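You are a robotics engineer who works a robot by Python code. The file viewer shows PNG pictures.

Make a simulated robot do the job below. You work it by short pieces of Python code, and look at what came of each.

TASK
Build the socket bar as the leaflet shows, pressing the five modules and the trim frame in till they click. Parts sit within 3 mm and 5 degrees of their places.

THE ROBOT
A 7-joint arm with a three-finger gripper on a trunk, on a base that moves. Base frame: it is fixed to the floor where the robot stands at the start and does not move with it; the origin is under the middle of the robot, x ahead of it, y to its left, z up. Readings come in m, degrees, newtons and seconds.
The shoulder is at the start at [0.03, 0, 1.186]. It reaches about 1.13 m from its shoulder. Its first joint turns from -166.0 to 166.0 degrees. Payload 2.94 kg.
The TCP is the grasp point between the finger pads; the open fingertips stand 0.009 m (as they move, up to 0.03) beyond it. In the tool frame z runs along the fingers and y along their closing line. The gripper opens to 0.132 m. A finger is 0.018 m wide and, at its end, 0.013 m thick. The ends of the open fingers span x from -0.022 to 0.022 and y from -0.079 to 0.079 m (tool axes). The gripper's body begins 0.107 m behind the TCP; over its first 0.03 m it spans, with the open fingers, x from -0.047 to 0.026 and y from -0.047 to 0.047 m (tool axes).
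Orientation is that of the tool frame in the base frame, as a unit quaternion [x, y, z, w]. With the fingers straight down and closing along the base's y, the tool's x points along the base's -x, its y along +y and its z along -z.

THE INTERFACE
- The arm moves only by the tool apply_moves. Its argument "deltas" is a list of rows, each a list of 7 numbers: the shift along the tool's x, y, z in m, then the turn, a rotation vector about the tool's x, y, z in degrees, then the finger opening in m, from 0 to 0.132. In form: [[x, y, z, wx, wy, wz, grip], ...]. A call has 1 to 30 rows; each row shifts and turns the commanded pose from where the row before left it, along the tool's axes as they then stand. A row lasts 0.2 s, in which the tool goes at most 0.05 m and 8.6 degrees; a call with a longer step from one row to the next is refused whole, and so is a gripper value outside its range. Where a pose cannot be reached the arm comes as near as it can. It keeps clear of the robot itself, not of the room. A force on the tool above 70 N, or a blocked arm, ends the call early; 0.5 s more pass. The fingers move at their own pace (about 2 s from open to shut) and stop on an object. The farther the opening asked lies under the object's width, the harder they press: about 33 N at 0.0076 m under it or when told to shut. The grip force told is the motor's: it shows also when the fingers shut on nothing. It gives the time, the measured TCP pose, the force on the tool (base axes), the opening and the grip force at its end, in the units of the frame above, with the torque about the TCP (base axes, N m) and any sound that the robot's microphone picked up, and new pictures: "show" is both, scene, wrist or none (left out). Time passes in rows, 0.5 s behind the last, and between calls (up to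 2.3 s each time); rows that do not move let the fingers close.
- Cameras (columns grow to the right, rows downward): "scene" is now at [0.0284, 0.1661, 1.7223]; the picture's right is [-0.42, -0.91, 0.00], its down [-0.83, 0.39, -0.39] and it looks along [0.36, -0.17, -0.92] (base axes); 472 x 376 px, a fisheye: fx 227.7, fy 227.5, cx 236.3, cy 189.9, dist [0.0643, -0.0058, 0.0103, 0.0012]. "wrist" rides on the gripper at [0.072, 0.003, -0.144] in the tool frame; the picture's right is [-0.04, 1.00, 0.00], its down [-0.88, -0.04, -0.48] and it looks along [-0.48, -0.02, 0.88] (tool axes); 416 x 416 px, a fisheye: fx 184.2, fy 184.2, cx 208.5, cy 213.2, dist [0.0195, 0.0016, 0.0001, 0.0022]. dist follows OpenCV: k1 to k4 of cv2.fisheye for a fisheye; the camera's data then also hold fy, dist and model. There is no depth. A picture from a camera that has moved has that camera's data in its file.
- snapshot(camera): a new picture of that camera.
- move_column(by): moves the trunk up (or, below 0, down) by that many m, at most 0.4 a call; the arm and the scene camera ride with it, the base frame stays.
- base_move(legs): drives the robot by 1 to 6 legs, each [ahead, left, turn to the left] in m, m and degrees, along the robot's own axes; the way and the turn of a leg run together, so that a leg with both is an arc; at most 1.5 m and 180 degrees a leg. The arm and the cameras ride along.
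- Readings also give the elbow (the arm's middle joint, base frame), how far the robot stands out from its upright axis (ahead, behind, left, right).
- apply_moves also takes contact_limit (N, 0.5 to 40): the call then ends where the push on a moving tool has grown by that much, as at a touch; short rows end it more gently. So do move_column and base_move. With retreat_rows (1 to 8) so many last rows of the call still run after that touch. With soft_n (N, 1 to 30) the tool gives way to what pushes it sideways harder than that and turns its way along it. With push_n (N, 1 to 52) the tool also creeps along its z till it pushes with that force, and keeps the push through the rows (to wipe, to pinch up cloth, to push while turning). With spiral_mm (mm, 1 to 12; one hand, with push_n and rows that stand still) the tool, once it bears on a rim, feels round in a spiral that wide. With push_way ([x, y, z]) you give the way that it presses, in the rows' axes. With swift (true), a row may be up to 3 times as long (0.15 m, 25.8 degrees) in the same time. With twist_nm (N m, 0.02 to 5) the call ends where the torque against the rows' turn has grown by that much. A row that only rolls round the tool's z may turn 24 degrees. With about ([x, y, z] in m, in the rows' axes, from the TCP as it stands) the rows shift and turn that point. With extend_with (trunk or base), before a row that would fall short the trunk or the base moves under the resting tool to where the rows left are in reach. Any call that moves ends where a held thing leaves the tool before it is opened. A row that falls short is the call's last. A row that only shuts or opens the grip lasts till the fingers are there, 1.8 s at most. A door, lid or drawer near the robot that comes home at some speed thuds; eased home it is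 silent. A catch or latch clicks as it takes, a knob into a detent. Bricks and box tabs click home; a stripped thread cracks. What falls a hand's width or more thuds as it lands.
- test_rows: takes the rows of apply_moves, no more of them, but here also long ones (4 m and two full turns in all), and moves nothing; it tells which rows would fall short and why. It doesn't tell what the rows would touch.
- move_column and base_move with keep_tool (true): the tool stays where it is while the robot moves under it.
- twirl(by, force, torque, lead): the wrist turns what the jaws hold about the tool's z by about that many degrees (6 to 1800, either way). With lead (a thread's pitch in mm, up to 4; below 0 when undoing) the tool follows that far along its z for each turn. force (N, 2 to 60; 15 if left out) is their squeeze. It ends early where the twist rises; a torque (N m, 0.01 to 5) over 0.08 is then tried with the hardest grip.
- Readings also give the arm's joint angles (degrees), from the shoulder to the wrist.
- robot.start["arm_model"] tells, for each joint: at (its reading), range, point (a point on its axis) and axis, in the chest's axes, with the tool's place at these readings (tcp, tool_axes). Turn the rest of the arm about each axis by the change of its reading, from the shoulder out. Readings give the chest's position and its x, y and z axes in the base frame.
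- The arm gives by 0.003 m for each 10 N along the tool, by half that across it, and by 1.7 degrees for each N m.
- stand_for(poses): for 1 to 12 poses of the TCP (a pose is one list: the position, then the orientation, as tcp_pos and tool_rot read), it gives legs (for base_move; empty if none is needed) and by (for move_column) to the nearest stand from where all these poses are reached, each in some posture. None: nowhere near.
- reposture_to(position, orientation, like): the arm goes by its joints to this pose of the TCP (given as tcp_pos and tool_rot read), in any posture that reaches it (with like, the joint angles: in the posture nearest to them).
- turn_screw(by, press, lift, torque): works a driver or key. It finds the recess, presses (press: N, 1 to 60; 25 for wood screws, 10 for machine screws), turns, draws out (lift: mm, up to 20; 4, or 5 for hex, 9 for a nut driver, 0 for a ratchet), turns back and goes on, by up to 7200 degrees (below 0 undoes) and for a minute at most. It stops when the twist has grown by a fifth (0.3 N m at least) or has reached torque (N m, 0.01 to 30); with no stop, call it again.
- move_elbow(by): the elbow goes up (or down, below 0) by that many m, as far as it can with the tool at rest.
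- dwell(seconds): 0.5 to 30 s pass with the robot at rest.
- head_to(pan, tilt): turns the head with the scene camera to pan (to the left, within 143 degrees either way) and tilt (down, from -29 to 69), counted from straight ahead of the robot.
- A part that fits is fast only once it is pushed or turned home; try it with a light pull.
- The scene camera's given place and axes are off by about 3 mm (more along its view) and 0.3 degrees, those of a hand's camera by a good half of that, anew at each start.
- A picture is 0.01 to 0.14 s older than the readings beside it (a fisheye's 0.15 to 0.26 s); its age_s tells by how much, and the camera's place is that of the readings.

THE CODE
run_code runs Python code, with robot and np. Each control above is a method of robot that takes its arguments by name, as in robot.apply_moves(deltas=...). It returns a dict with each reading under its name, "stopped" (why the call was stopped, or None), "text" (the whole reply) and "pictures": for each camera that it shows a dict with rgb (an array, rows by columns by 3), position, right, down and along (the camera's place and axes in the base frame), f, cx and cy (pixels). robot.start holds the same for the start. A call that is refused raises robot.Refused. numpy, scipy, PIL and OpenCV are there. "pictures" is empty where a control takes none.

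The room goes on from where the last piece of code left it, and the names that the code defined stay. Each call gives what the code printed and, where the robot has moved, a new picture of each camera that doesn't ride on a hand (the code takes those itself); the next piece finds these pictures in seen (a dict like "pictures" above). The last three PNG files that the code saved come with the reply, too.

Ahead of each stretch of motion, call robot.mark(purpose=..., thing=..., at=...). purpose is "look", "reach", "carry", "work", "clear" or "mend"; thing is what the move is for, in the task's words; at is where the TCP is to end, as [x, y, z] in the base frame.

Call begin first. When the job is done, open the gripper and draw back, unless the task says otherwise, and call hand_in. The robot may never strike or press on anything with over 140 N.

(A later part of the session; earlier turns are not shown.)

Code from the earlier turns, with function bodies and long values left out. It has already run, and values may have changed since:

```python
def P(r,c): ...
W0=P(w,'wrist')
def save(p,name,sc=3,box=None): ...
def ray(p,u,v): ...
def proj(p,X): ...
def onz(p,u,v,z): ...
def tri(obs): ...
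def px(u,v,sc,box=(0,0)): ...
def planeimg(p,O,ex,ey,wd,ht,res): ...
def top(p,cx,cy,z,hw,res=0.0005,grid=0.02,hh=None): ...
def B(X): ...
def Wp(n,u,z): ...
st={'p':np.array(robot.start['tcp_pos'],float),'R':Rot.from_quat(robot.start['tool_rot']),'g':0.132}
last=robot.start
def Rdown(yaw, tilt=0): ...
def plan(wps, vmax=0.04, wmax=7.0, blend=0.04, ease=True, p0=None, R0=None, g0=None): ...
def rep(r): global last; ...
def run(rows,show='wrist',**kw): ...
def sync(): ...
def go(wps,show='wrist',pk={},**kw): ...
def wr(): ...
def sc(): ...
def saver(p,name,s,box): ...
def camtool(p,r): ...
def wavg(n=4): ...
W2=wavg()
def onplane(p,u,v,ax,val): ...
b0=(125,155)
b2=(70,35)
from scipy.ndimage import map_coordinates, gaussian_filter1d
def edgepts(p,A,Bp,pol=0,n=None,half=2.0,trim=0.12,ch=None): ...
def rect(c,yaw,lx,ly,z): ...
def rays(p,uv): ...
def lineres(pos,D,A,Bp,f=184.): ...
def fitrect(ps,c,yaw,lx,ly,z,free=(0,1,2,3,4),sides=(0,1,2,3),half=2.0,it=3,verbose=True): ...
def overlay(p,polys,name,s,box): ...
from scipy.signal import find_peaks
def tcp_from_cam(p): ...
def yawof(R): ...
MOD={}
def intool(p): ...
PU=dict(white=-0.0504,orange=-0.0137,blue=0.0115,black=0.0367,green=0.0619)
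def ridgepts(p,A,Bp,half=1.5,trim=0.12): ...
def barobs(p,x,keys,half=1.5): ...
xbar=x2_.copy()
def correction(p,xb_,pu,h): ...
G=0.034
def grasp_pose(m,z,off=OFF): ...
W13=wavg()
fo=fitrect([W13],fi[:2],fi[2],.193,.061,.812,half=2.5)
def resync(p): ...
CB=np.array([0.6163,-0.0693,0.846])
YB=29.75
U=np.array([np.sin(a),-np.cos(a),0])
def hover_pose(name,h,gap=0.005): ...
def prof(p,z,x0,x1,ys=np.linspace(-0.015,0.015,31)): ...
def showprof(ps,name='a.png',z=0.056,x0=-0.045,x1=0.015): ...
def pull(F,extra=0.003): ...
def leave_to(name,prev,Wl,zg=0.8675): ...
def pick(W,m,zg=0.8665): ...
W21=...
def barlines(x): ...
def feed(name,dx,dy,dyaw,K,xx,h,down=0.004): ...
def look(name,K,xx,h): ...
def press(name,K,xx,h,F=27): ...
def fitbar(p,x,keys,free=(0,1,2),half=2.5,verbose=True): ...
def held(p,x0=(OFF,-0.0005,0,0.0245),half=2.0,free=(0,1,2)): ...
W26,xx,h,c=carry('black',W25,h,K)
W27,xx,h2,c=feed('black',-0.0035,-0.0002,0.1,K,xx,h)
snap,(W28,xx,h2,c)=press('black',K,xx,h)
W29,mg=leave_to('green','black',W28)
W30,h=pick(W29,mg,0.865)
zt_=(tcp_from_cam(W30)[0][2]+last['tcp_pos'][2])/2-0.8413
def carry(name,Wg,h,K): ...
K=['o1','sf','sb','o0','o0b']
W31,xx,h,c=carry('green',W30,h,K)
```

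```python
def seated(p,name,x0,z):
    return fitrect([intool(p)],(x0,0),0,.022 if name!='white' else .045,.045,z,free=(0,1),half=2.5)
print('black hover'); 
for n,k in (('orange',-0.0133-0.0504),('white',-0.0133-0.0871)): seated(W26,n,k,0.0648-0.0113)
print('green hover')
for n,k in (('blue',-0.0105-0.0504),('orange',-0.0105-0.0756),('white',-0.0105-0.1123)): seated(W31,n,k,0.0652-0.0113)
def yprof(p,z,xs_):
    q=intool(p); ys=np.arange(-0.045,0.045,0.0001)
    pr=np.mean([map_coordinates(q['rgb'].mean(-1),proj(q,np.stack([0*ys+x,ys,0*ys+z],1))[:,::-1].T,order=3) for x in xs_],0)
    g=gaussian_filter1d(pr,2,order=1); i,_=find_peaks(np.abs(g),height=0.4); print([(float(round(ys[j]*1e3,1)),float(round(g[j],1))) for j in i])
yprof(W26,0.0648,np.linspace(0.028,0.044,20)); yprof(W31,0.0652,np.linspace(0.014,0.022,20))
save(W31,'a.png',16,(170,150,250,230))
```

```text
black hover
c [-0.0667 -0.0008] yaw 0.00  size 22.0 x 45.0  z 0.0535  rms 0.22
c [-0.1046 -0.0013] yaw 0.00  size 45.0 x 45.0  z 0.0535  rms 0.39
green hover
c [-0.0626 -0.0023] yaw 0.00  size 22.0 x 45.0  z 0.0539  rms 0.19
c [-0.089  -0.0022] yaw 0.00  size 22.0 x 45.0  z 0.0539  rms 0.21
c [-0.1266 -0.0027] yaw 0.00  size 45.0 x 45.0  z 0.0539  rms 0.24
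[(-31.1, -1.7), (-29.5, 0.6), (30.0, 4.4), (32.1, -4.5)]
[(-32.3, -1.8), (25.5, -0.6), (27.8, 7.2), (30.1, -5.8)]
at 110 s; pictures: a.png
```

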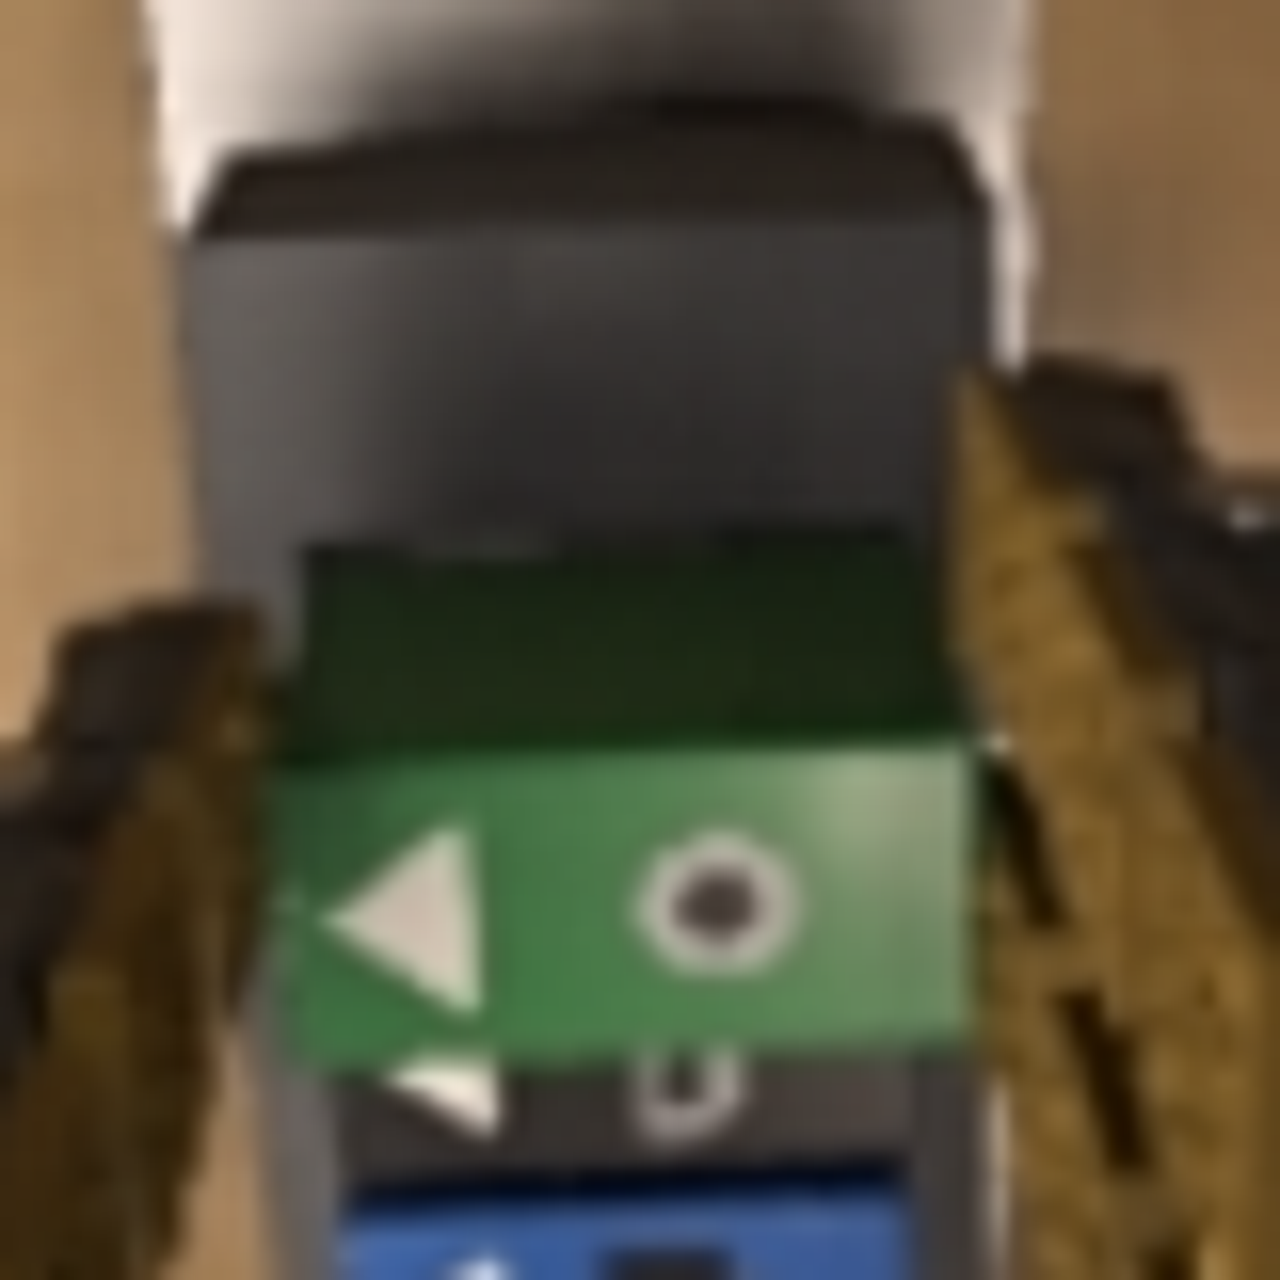

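```python
def look(name,K,xx,h):
    W=wavg(); print('cam tcp',tcp_from_cam(W)[0].round(4)); save(W,'a.png',8,(150,120,270,300)); return W,xx,h,None
W32,xx,h2,c=feed('green',-0.0001,-0.0018,0.0,K,xx,h)
```

```text
{'stopped': None, 'time': 110.8, 'tcp_pos': [0.6526, -0.132, 0.9079], 'tool_rot': [0.866, -0.5, 0.0, -0.003], 'wrist_force': [1.0, -0.2, 0.2], 'moment': [0.01, 0.02, -0.01], 'grip_width': 0.0434, 'grip_force': 27.5, 'joint angles': [12.2, 29.7, 29.4, 79.1, 0.6, 41.4, -132.6]}
  > joints allow a turn about the tool's z of: [300.0, -40.0]
  err mm [-0.2 -1.   0.9] deg [ 0.3  -0.17 -0.05]
{'stopped': None, 'time': 112.6, 'tcp_pos': [0.6542, -0.1309, 0.9049], 'tool_rot': [0.867, -0.499, 0.001, -0.001], 'wrist_force': [0.9, -1.2, 5.5], 'mean force': [-0.7, -0.35, 5.69], 'moment': [-0.1, 0.08, 0.0], 'grip_width': 0.0434, 'grip_force': 28.2, 'joint angles': [12.0, 30.1, 29.4, 78.7, 0.2, 41.4, -132.1]}
  > mean force: [-0.7, -0.35, 5.69]
  > joints allow a turn about the tool's z of: [300.0, -40.0]
  err mm [ 1.4  0.1 -2.1] deg [ 0.04 -0.16  0.11]
cam tcp [ 0.6536 -0.1318  0.9029]
at 113 s; pictures: scene, a.png
```

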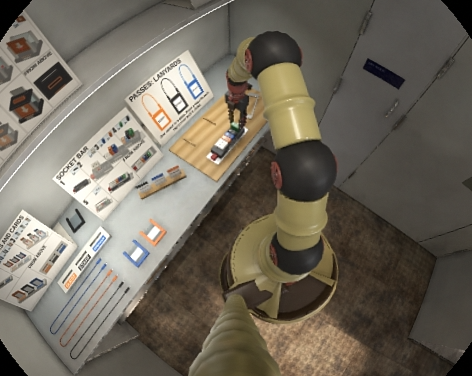

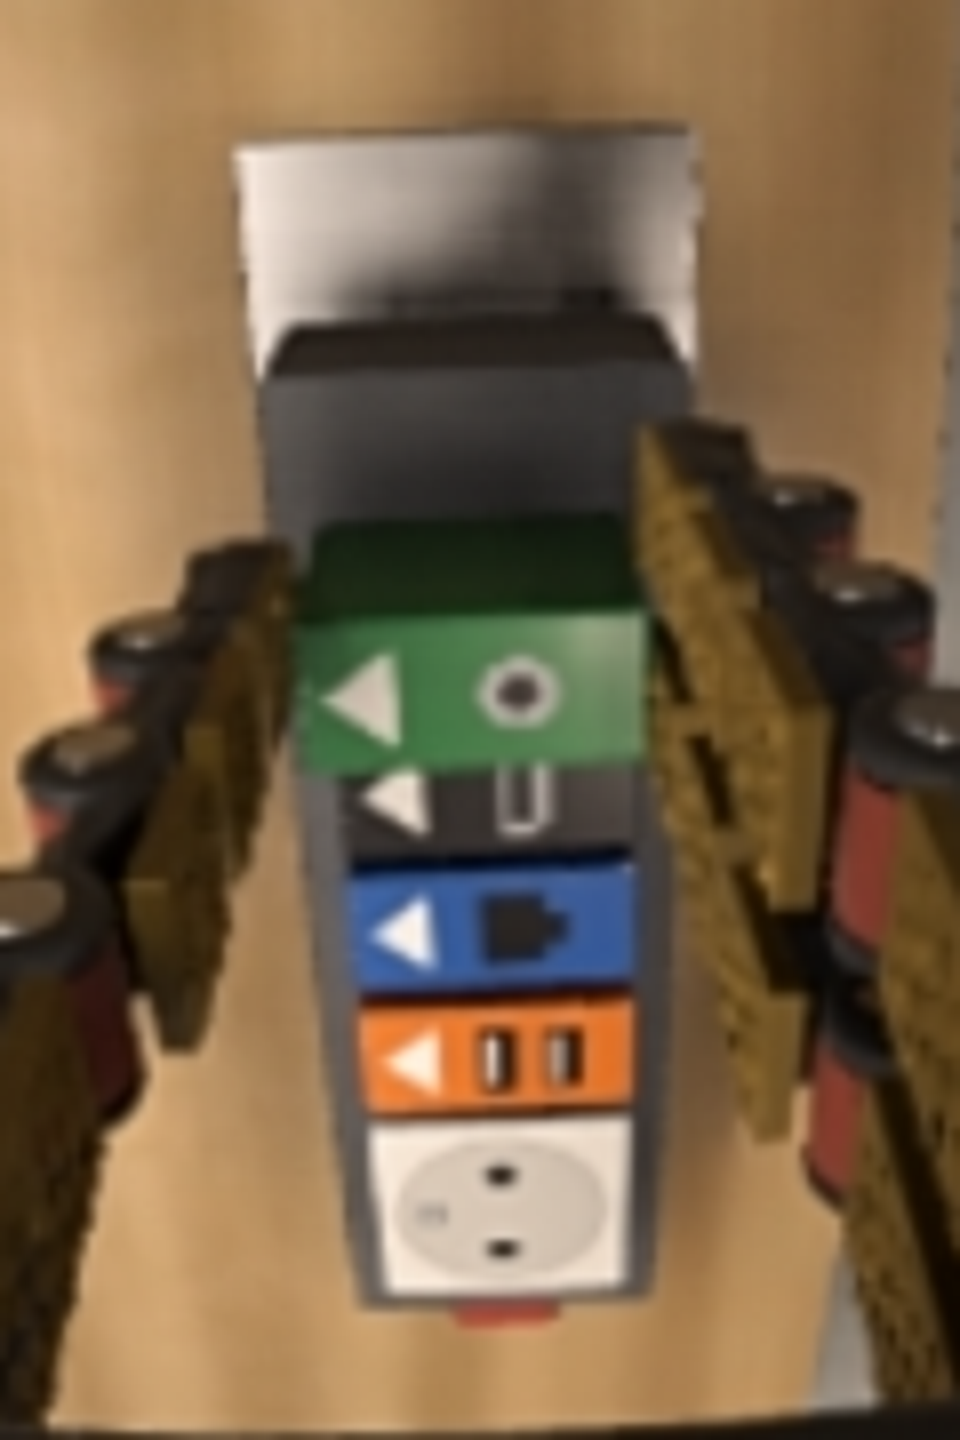

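```python
print('black in');
for n,k in (('orange',-0.0105-0.0504-0.002),('white',-0.0105-0.0871-0.003)): seated(W27,n,k,0.0514-0.0113)
print('green on rim')
for n,k in (('blue',-0.0105-0.0504-0.002),('orange',-0.0105-0.0756-0.003),('white',-0.0105-0.1123-0.004)): seated(W32,n,k,0.058-0.0113)
yprof(W27,0.0514,np.linspace(0.03,0.046,20)); yprof(W32,0.058,np.linspace(0.014,0.021,20))
def xprof(p,z,x0,x1,ys=np.linspace(-0.015,0.015,31),th=0.15):
    xs_,pr=prof(p,z,x0,x1,ys); g=gaussian_filter1d(pr.mean(1),4,order=1); i,_=find_peaks(np.abs(g),height=th); print([(float(round(xs_[j]*1e3,1)),float(round(g[j],2))) for j in i])
xprof(W27,0.0514,-0.02,0.06); xprof(W32,0.058,-0.02,0.04); xprof(W31,0.0652,-0.02,0.04); xprof(W26,0.0648,-0.02,0.06)
held(W32,(h[0],h[1],h[2],h[5]),half=1.3)
save(W32,'a.png',16,(170,150,250,230))
```

```text
black in
c [-0.063  -0.0017] yaw 0.00  size 22.0 x 45.0  z 0.0401  rms 0.21
c [-0.1005 -0.002 ] yaw 0.00  size 45.0 x 45.0  z 0.0401  rms 0.38
green on rim
c [-0.0636  0.0004] yaw 0.00  size 22.0 x 45.0  z 0.0467  rms 0.24
c [-0.0902  0.0003] yaw 0.00  size 22.0 x 45.0  z 0.0467  rms 0.18
c [-0.1276  0.0002] yaw 0.00  size 45.0 x 45.0  z 0.0467  rms 0.35
[(-30.9, -1.3), (30.0, 2.3), (31.5, -2.4)]
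[(-30.0, -2.9), (-28.3, 0.5), (32.0, 1.3)]
[(-15.2, -0.44), (-11.7, -1.6), (1.9, 0.76), (4.5, -0.66), (11.4, 0.37), (26.9, 1.41), (50.4, -1.0), (54.5, 0.68), (57.0, 0.34), (58.9, 0.44)]
[(-14.6, -1.57), (1.2, 0.47), (23.3, -0.74), (30.8, 0.71), (32.7, -0.18), (34.7, 0.49), (39.0, 0.38)]
[(-17.7, -1.52), (-1.4, 0.25), (1.0, 0.19), (23.9, -0.57), (33.3, 0.54), (38.7, 0.43)]
[(-19.6, -0.22), (-17.5, -1.43), (-1.4, 0.45), (1.1, -0.35), (7.4, 0.3), (23.2, 1.35), (46.7, -1.05), (50.6, 0.81), (54.0, 0.38), (55.9, 0.37), (58.3, 0.22), (59.5, 0.18)]
c [-0.0116 -0.0009] yaw 0.06  size 22.0 x 45.0  z 0.0255  rms 0.34
at 113 s; pictures: a.png
```

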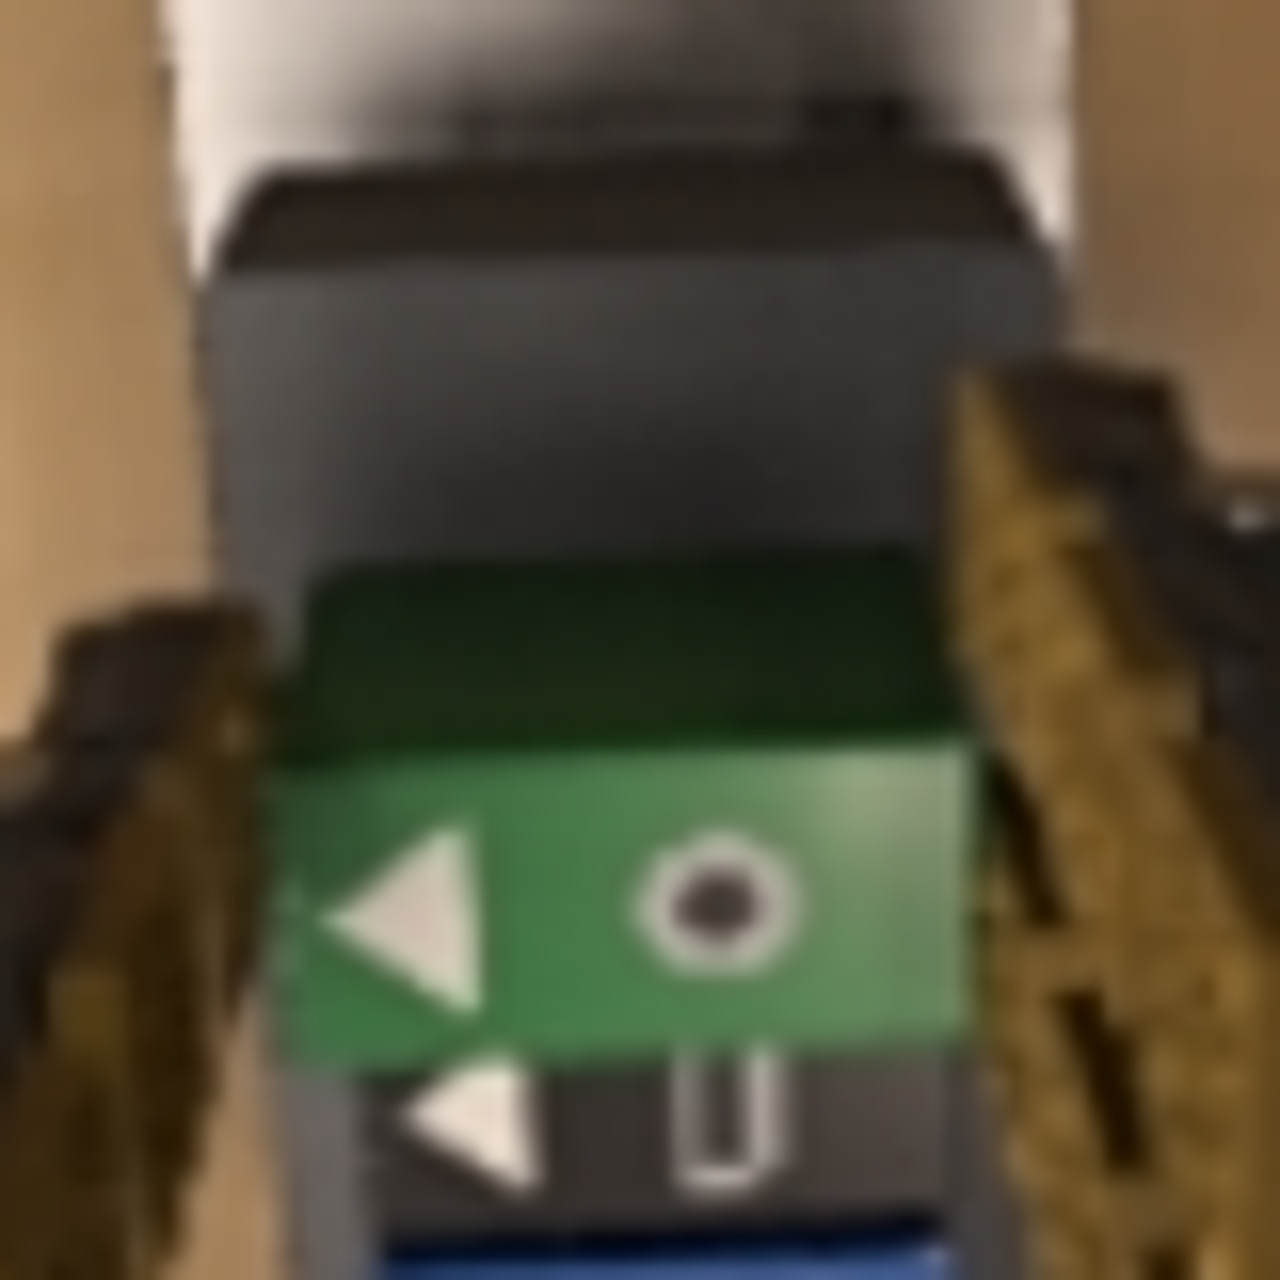

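```python
r=run([[-0.00037,0.00043,0,0,0,0,G]]*3+[[0,0,0,0,0,0,G]]*5,show=None,push_n=5); sync()
W33,xx,h2,c=look('green',K,xx,h)
```

```text
{'stopped': None, 'time': 114.5, 'tcp_pos': [0.6518, -0.1311, 0.8962], 'tool_rot': [0.867, -0.499, 0.0, -0.001], 'wrist_force': [-0.3, 0.1, 2.2], 'mean force': [0.28, 0.98, 0.43], 'moment': [0.03, 0.01, 0.02], 'grip_width': 0.0434, 'grip_force': 27.5, 'joint angles': [12.0, 30.4, 29.9, 79.0, 0.3, 40.5, -132.3]}
  > mean force: [0.28, 0.98, 0.43]
  > joints allow a turn about the tool's z of: [300.0, -40.0]
  err mm [-0.7 -0.5 -8.7] deg [0.06 0.1  0.  ]
cam tcp [ 0.6503 -0.1303  0.8947]
at 115 s; pictures: scene, a.png
```

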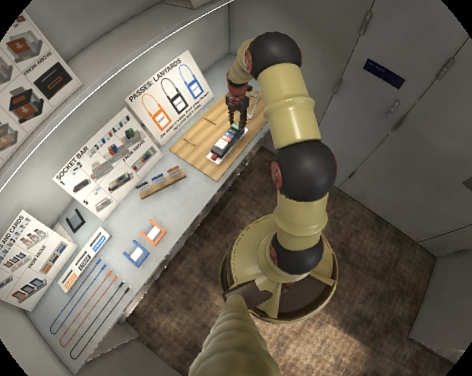

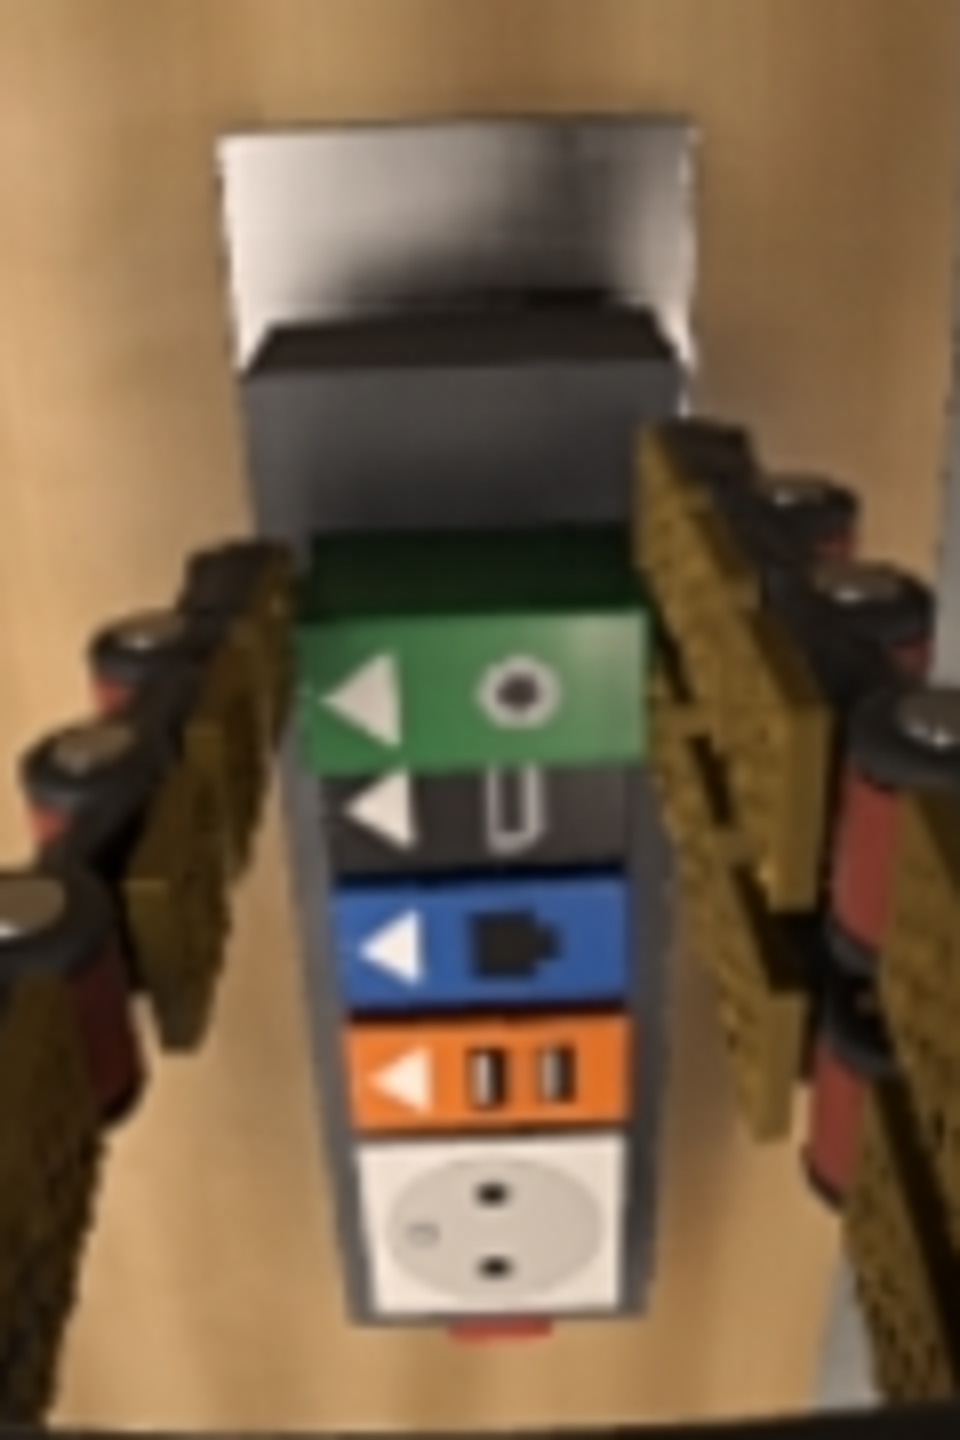

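```python
snap,(W34,xx,h2,c)=press('green',K,xx,h); print(snap)
```

```text
{'stopped': None, 'time': 116.5, 'tcp_pos': [0.6526, -0.1306, 0.8819], 'tool_rot': [0.867, -0.499, -0.004, -0.002], 'wrist_force': [-7.5, 1.5, 26.9], 'mean force': [-4.46, 1.53, 20.37], 'moment': [0.24, 0.41, 0.03], 'grip_width': 0.0434, 'grip_force': 27.9, 'joint angles': [12.1, 32.7, 29.8, 77.3, 0.6, 40.5, -132.6], 'heard': 'snap'}
  > mean force: [-4.46, 1.53, 20.37]
  > joints allow a turn about the tool's z of: [300.0, -40.0]
  > heard: snap
  err mm [  1.2   0.5 -14.3] deg [0.33 0.34 0.  ]
cam tcp [ 0.6515 -0.1306  0.8813]
{'stopped': None, 'time': 117.8, 'tcp_pos': [0.6523, -0.1304, 0.8822], 'tool_rot': [0.867, -0.499, -0.001, -0.001], 'wrist_force': [0.1, 2.0, -2.2], 'mean force': [0.62, 1.48, -1.63], 'moment': [0.01, 0.02, -0.01], 'grip_width': 0.0434, 'grip_force': 27.7, 'joint angles': [12.0, 31.4, 30.3, 78.5, 0.3, 39.5, -132.4]}
  > mean force: [0.62, 1.48, -1.63]
  > joints allow a turn about the tool's z of: [300.0, -40.0]
  err mm [ -0.4   0.3 -14.1] deg [-0.27 -0.24 -0.  ]
cam tcp [ 0.6506 -0.1315  0.8827]
True
at 118 s; pictures: scene, a.png
```

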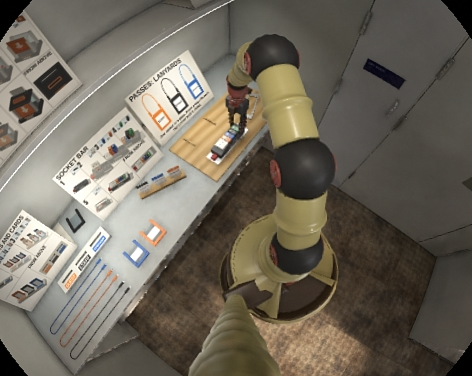

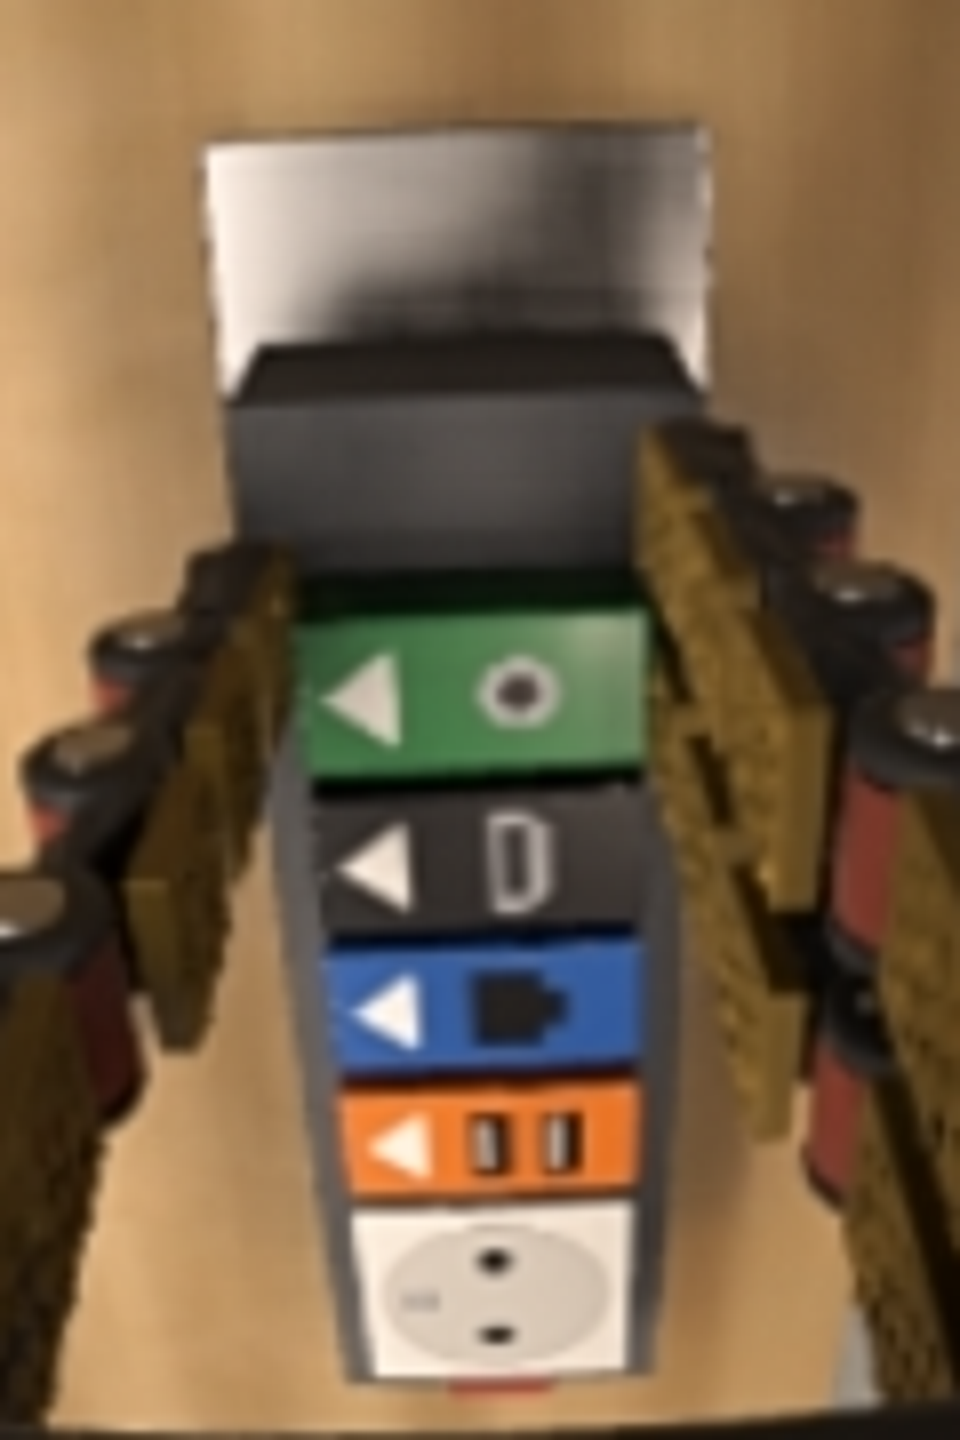

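```python
fo2=fitrect([W13,W2],fo[:2],fo[2],.195,.062,.814,free=range(6),half=1.5)
fi2=fitrect([W13,W2],fo2[:2],fo2[2],.148,.046,fo2[5],free=range(6),half=1.2)
for z in (0.812,0.814,0.816):
    A_=onz(W2,*px(365,105,12,(30,165)),z);B_=onz(W2,*px(662,375,12,(30,165)),z)
    o=[]
    for P_,q in ((A_,(397,85)),(B_,(692,352))):
        d=ray(W2,*px(*q,12,(30,165))); t_=((P_-W2['position'])[:2]@d[:2])/(d[:2]@d[:2]); o.append(round(z-(W2['position'][2]+t_*d[2]),4))
    print(z,A_.round(4),B_.round(4),np.linalg.norm(A_-B_).round(4),o)
overlay(W2,[rect(fo2[:2],*fo2[2:]),rect(fi2[:2],*fi2[2:])],'a.png',12,(30,165,100,260))
```

```text
c [ 0.7921 -0.2778] yaw 139.34  size 190.2 x 60.4  z 0.8214  rms 0.20
c [ 0.7917 -0.2765] yaw 139.37  size 143.3 x 44.3  z 0.8222  rms 0.24
0.812 [ 0.7053 -0.2485  0.812 ] [ 0.7438 -0.2008  0.812 ] 0.0613 [np.float64(0.0076), np.float64(0.0079)]
0.814 [ 0.7047 -0.2465  0.814 ] [ 0.7428 -0.1992  0.814 ] 0.0608 [np.float64(0.0075), np.float64(0.0078)]
0.816 [ 0.704  -0.2445  0.816 ] [ 0.7419 -0.1976  0.816 ] 0.0603 [np.float64(0.0074), np.float64(0.0078)]
at 118 s; pictures: a.png
```

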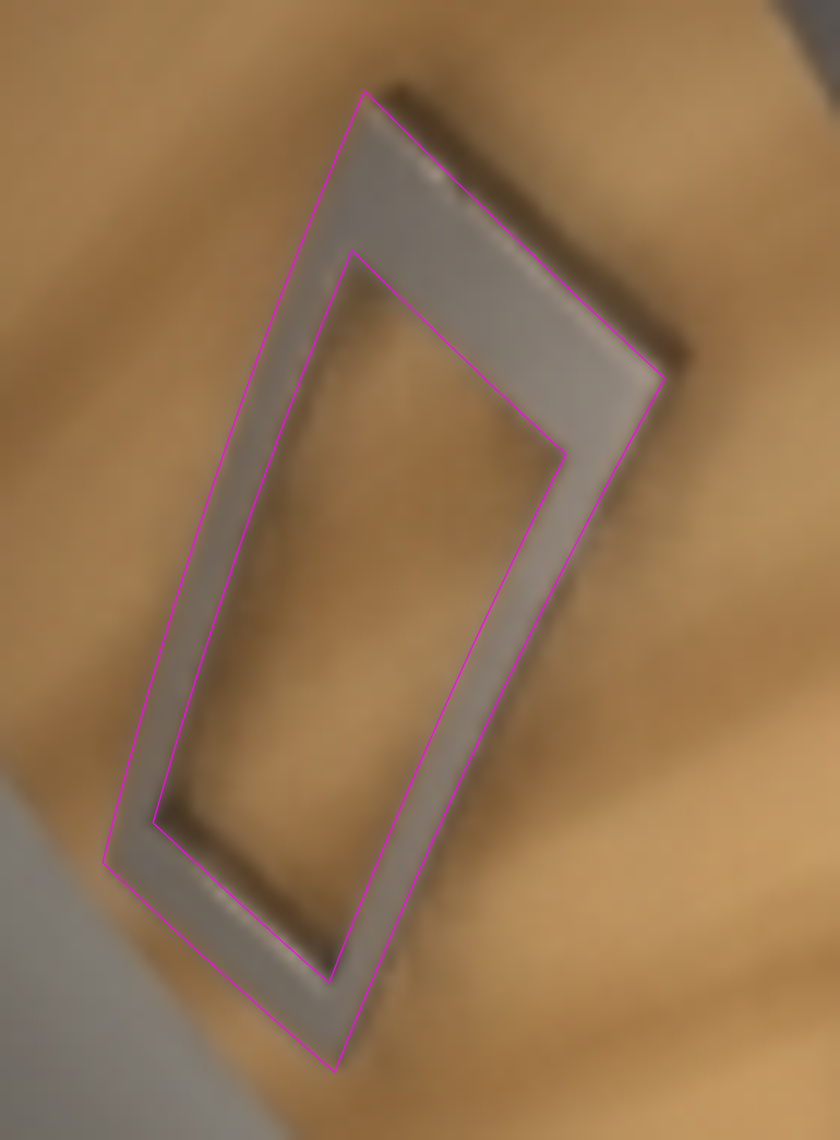

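```python
resync(W34); st['p'][2]+=0.0005
hp=np.array([0.792,-0.281,0.878]); hR=Rdown(139.35)
robot.mark(purpose='clear',thing='green module',at=[float(st['p'][0]),float(st['p'][1]),0.91])
r=run([[0,0,0,0,0,0,0.056]],show=None)
robot.mark(purpose='reach',thing='trim frame',at=[0.792,-0.281,0.84])
r=go([(st['p']*[1,1,0]+[0,0,0.912],Rdown(121),0.062),(np.array([0.73,-0.215,0.905]),Rdown(131),0.074),(hp,hR,0.08)],show=None,pk=dict(blend=0.015,vmax=0.025))
r=robot.dwell(seconds=0.5);rep(r)
W35=wavg(); print(tcp_from_cam(W35)[0],yawof(tcp_from_cam(W35)[1]))
fo=fitrect([W35],(0.792,-0.281),139.35,.194,.0615,.815,free=(0,1,2),half=4)
fo=fitrect([W35],fo[:2],fo[2],.194,.0615,.815,half=2)
fi=fitrect([W35],fo[:2],fo[2],.147,.046,.815,half=2)
overlay(W35,[rect(fo[:2],*fo[2:]),rect(fi[:2],*fi[2:])],'a.png',7,(140,80,280,290))
```

```text
{'stopped': None, 'time': 118.7, 'tcp_pos': [0.6515, -0.1315, 0.8846], 'tool_rot': [0.867, -0.499, -0.001, -0.001], 'wrist_force': [-1.0, -0.7, -0.2], 'mean force': [0.43, 0.85, -1.48], 'moment': [0.0, 0.0, 0.0], 'grip_width': 0.0559, 'grip_force': 0.0, 'joint angles': [12.1, 31.4, 30.2, 78.5, 0.3, 39.7, -132.4]}
  > mean force: [0.43, 0.85, -1.48]
  > joints allow a turn about the tool's z of: [300.0, -40.0]
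  err mm [0.9 0.  1.4] deg [ 0.16  0.04 -0.03]
{'stopped': None, 'time': 122.6, 'tcp_pos': [0.7939, -0.2818, 0.8786], 'tool_rot': [0.937, -0.349, -0.002, -0.002], 'wrist_force': [-0.1, 0.1, 0.2], 'moment': [0.04, 0.02, 0.02], 'grip_width': 0.0792, 'grip_force': 0.1, 'joint angles': [20.4, 61.5, 13.2, 43.5, 0.3, 61.5, -159.7]}
  > joints allow a turn about the tool's z of: [330.0, -10.0]
  err mm [ 1.9 -0.8  0.6] deg [ 0.29  0.14 -0.21]
{'stopped': None, 'time': 123.1, 'tcp_pos': [0.794, -0.2813, 0.8785], 'tool_rot': [0.937, -0.349, -0.002, -0.002], 'wrist_force': [0.2, -0.4, -0.6], 'mean force': [0.01, 0.01, 0.02], 'moment': [-0.04, 0.0, 0.01], 'grip_width': 0.0792, 'grip_force': 0.0, 'joint angles': [20.3, 61.5, 13.2, 43.6, 0.3, 61.5, -159.7]}
  > mean force: [0.01, 0.01, 0.02]
[ 0.79316354 -0.2809046   0.87672386] 139.09065221659694
c [ 0.7888 -0.2807] yaw 138.70  size 194.0 x 61.5  z 0.8150  rms 0.56
c [ 0.7899 -0.2805] yaw 139.53  size 192.3 x 58.6  z 0.8150  rms 0.33
c [ 0.7899 -0.2806] yaw 139.87  size 146.8 x 49.0  z 0.8150  rms 0.47
at 123 s; pictures: scene, a.png
```

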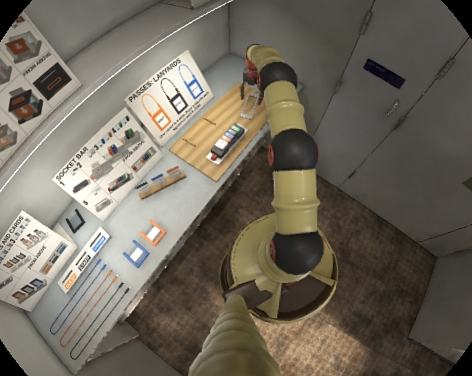

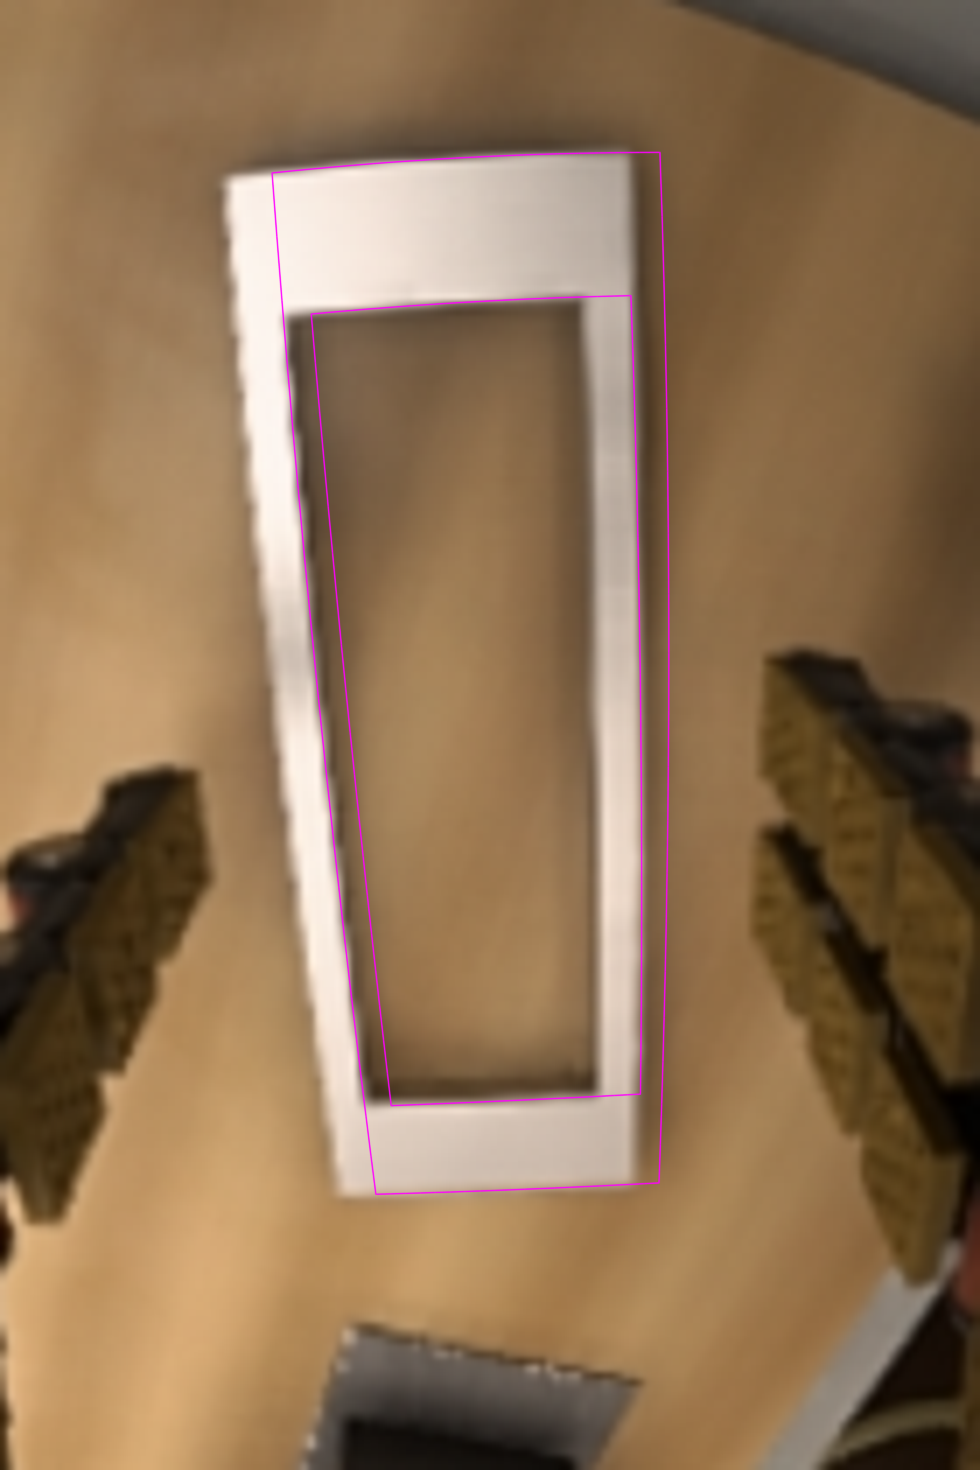

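```python
bb=(140,80)
Q=np.array([onz(W35,*px(*c,7,bb),0.815) for c in [(338,1197),(637,1185),(632,152),(224,177)]]); d=Q[0]+Q[1]-Q[2]-Q[3]
fo=fitrect([W35],Q.mean(0),np.degrees(np.arctan2(d[1],d[0])),.193,.0615,.815,half=1.5)
fi=fitrect([W35],fo[:2],fo[2],.147,.046,.815,half=1.5)
fo3=fitrect([W35,W13],fo[:2],fo[2],.193,.0615,.815,free=range(6),half=2)
overlay(W35,[rect(fo[:2],*fo[2:]),rect(fi[:2],*fi[2:])],'a.png',7,(140,80,280,290))
```

```text
c [ 0.7939 -0.2758] yaw 139.59  size 192.4 x 61.3  z 0.8150  rms 0.20
c [ 0.7938 -0.276 ] yaw 139.42  size 146.9 x 46.6  z 0.8150  rms 0.19
c [ 0.7943 -0.2764] yaw 139.64  size 190.5 x 60.2  z 0.8180  rms 0.42
at 123 s; pictures: a.png
```

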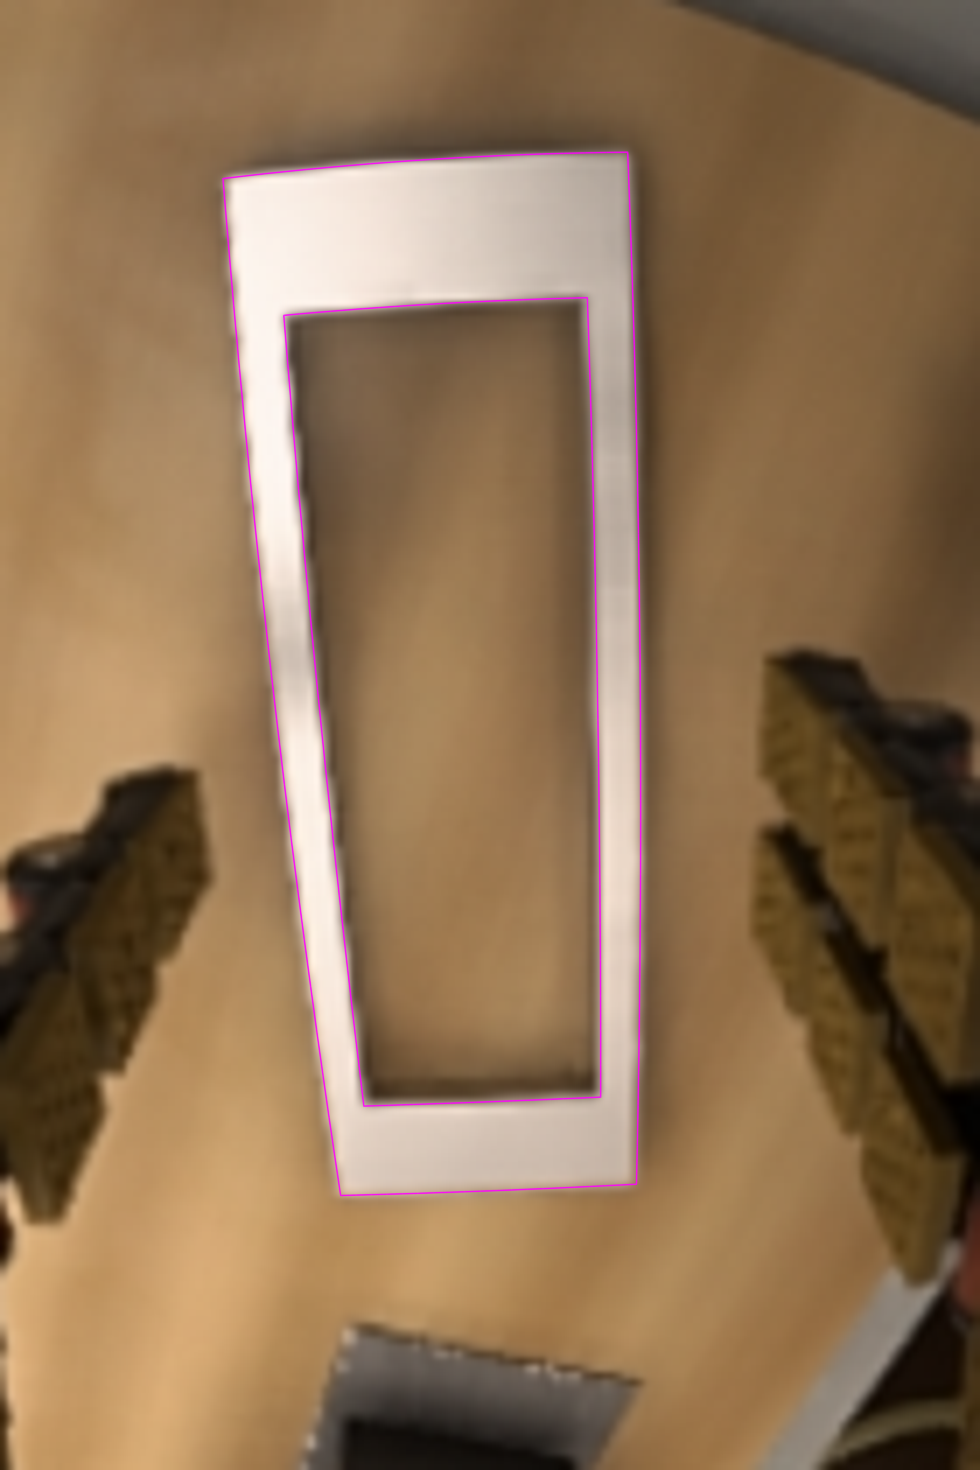

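```python
resync(W35)
gR=Rdown(139.5); gp=np.array([0.7938,-0.2759,0.8405])-gR.apply([-0.001,-0.0005,0])
r=go([(gp+[0,0,0.008],gR,0.071)],show=None,pk=dict(vmax=0.012))
r=run([[0,0,0.004,0,0,0,0.071],[0,0,0.004,0,0,0,0.071]],show=None,contact_limit=4)
W36=wavg(); print(tcp_from_cam(W36)[0])
def heldframe(p,x0,free=(0,1,2,5),half=2.5):
    q=intool(p); x=np.array([x0[0],x0[1],x0[2],.1934,.0615,x0[3]])
    return fitrect([q],x[:2],x[2],x[3],x[4],x[5],free=free,half=half)
hf=heldframe(W36,(-0.001,-0.0005,0,0.026))
overlay(intool(W36),[rect(hf[:2],*hf[2:])],'a.png',6,(130,60,290,310))
```

```text
{'stopped': None, 'time': 124.6, 'tcp_pos': [0.7939, -0.2773, 0.852], 'tool_rot': [0.939, -0.344, 0.001, -0.002], 'wrist_force': [1.2, -0.3, 0.4], 'moment': [-0.02, 0.0, 0.02], 'grip_width': 0.071, 'grip_force': 0.2, 'joint angles': [20.1, 63.2, 13.8, 43.1, 0.3, 59.5, -159.9]}
  > joints allow a turn about the tool's z of: [330.0, -10.0]
  err mm [-0.3 -0.4  3.5] deg [ 0.18 -0.19  0.26]
{'stopped': None, 'time': 125.4, 'tcp_pos': [0.795, -0.277, 0.8436], 'tool_rot': [0.939, -0.344, 0.0, -0.002], 'wrist_force': [0.0, -0.1, -0.2], 'moment': [-0.03, 0.01, 0.02], 'grip_width': 0.071, 'grip_force': 0.1, 'joint angles': [20.1, 64.0, 13.8, 42.7, 0.4, 59.1, -159.9]}
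  > joints allow a turn about the tool's z of: [330.0, -10.0]
  err mm [ 0.8 -0.1  3.1] deg [ 0.22 -0.08  0.26]
[ 0.793686   -0.27601291  0.84288197]
c [-0.001  -0.0008] yaw 0.16  size 193.4 x 61.5  z 0.0277  rms 0.20
at 125 s; pictures: scene, a.png
```

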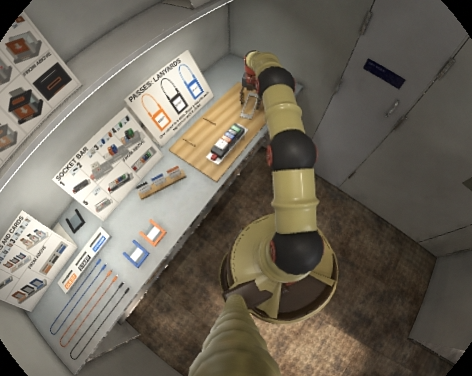

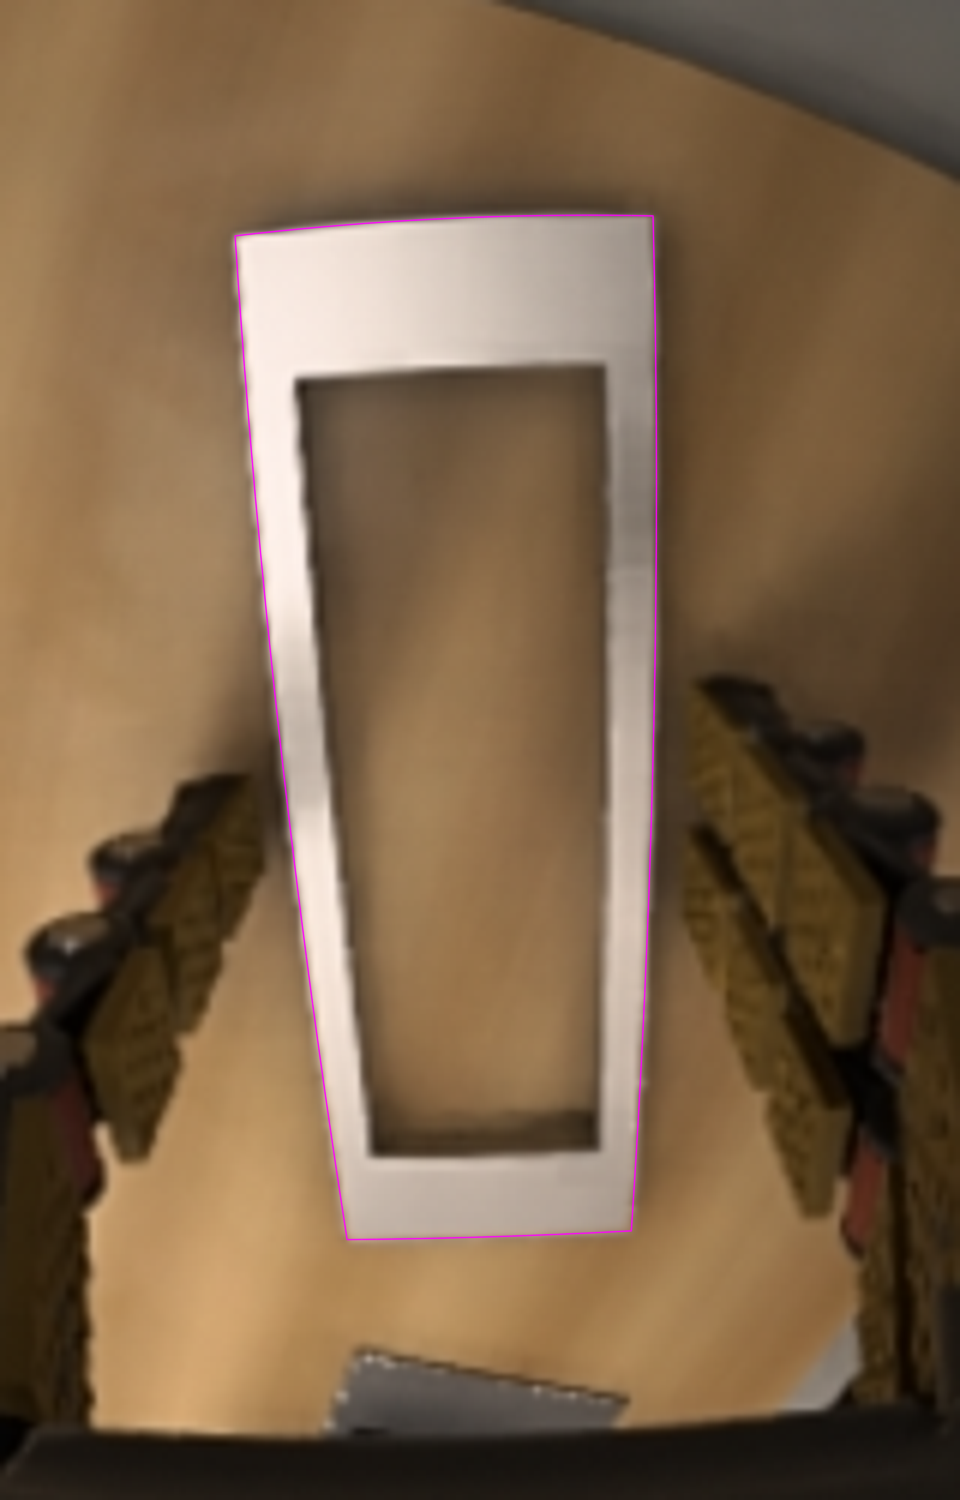

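```python
GF=0.050
r=run([[0,-0.0003,0.0018,0,0,0,0.071],[0,0,0,0,0,0,GF],[0,0,0,0,0,0,GF],[0,0,0,0,0,0,GF]],show=None)
W37=wavg(); print(tcp_from_cam(W37)[0])
hf=heldframe(W37,(hf[0],hf[1],hf[2],0.026))
hi=fitrect([intool(W37)],hf[:2],hf[2],.1476,.0466,hf[5],half=1.5)
overlay(intool(W37),[rect(hf[:2],*hf[2:]),rect(hi[:2],*hi[2:])],'a.png',6,(130,60,290,310))
```

```text
{'stopped': None, 'time': 127.1, 'tcp_pos': [0.7935, -0.2768, 0.8411], 'tool_rot': [0.939, -0.344, 0.0, -0.002], 'wrist_force': [0.7, 0.5, 0.0], 'mean force': [-0.77, 0.31, 1.78], 'moment': [0.01, 0.07, 0.0], 'grip_width': 0.06, 'grip_force': 28.8, 'joint angles': [20.0, 64.1, 13.8, 42.6, 0.3, 59.1, -159.8]}
  > mean force: [-0.77, 0.31, 1.78]
  > joints allow a turn about the tool's z of: [330.0, -10.0]
  err mm [-0.9 -0.1  2.4] deg [ 0.22 -0.08  0.26]
[ 0.79381975 -0.27515432  0.84063072]
c [-0.0004 -0.0005] yaw 0.12  size 193.4 x 61.5  z 0.0248  rms 0.20
c [-0.0003 -0.0004] yaw -0.02  size 147.5 x 46.8  z 0.0248  rms 0.18
at 127 s; pictures: scene, a.png
```

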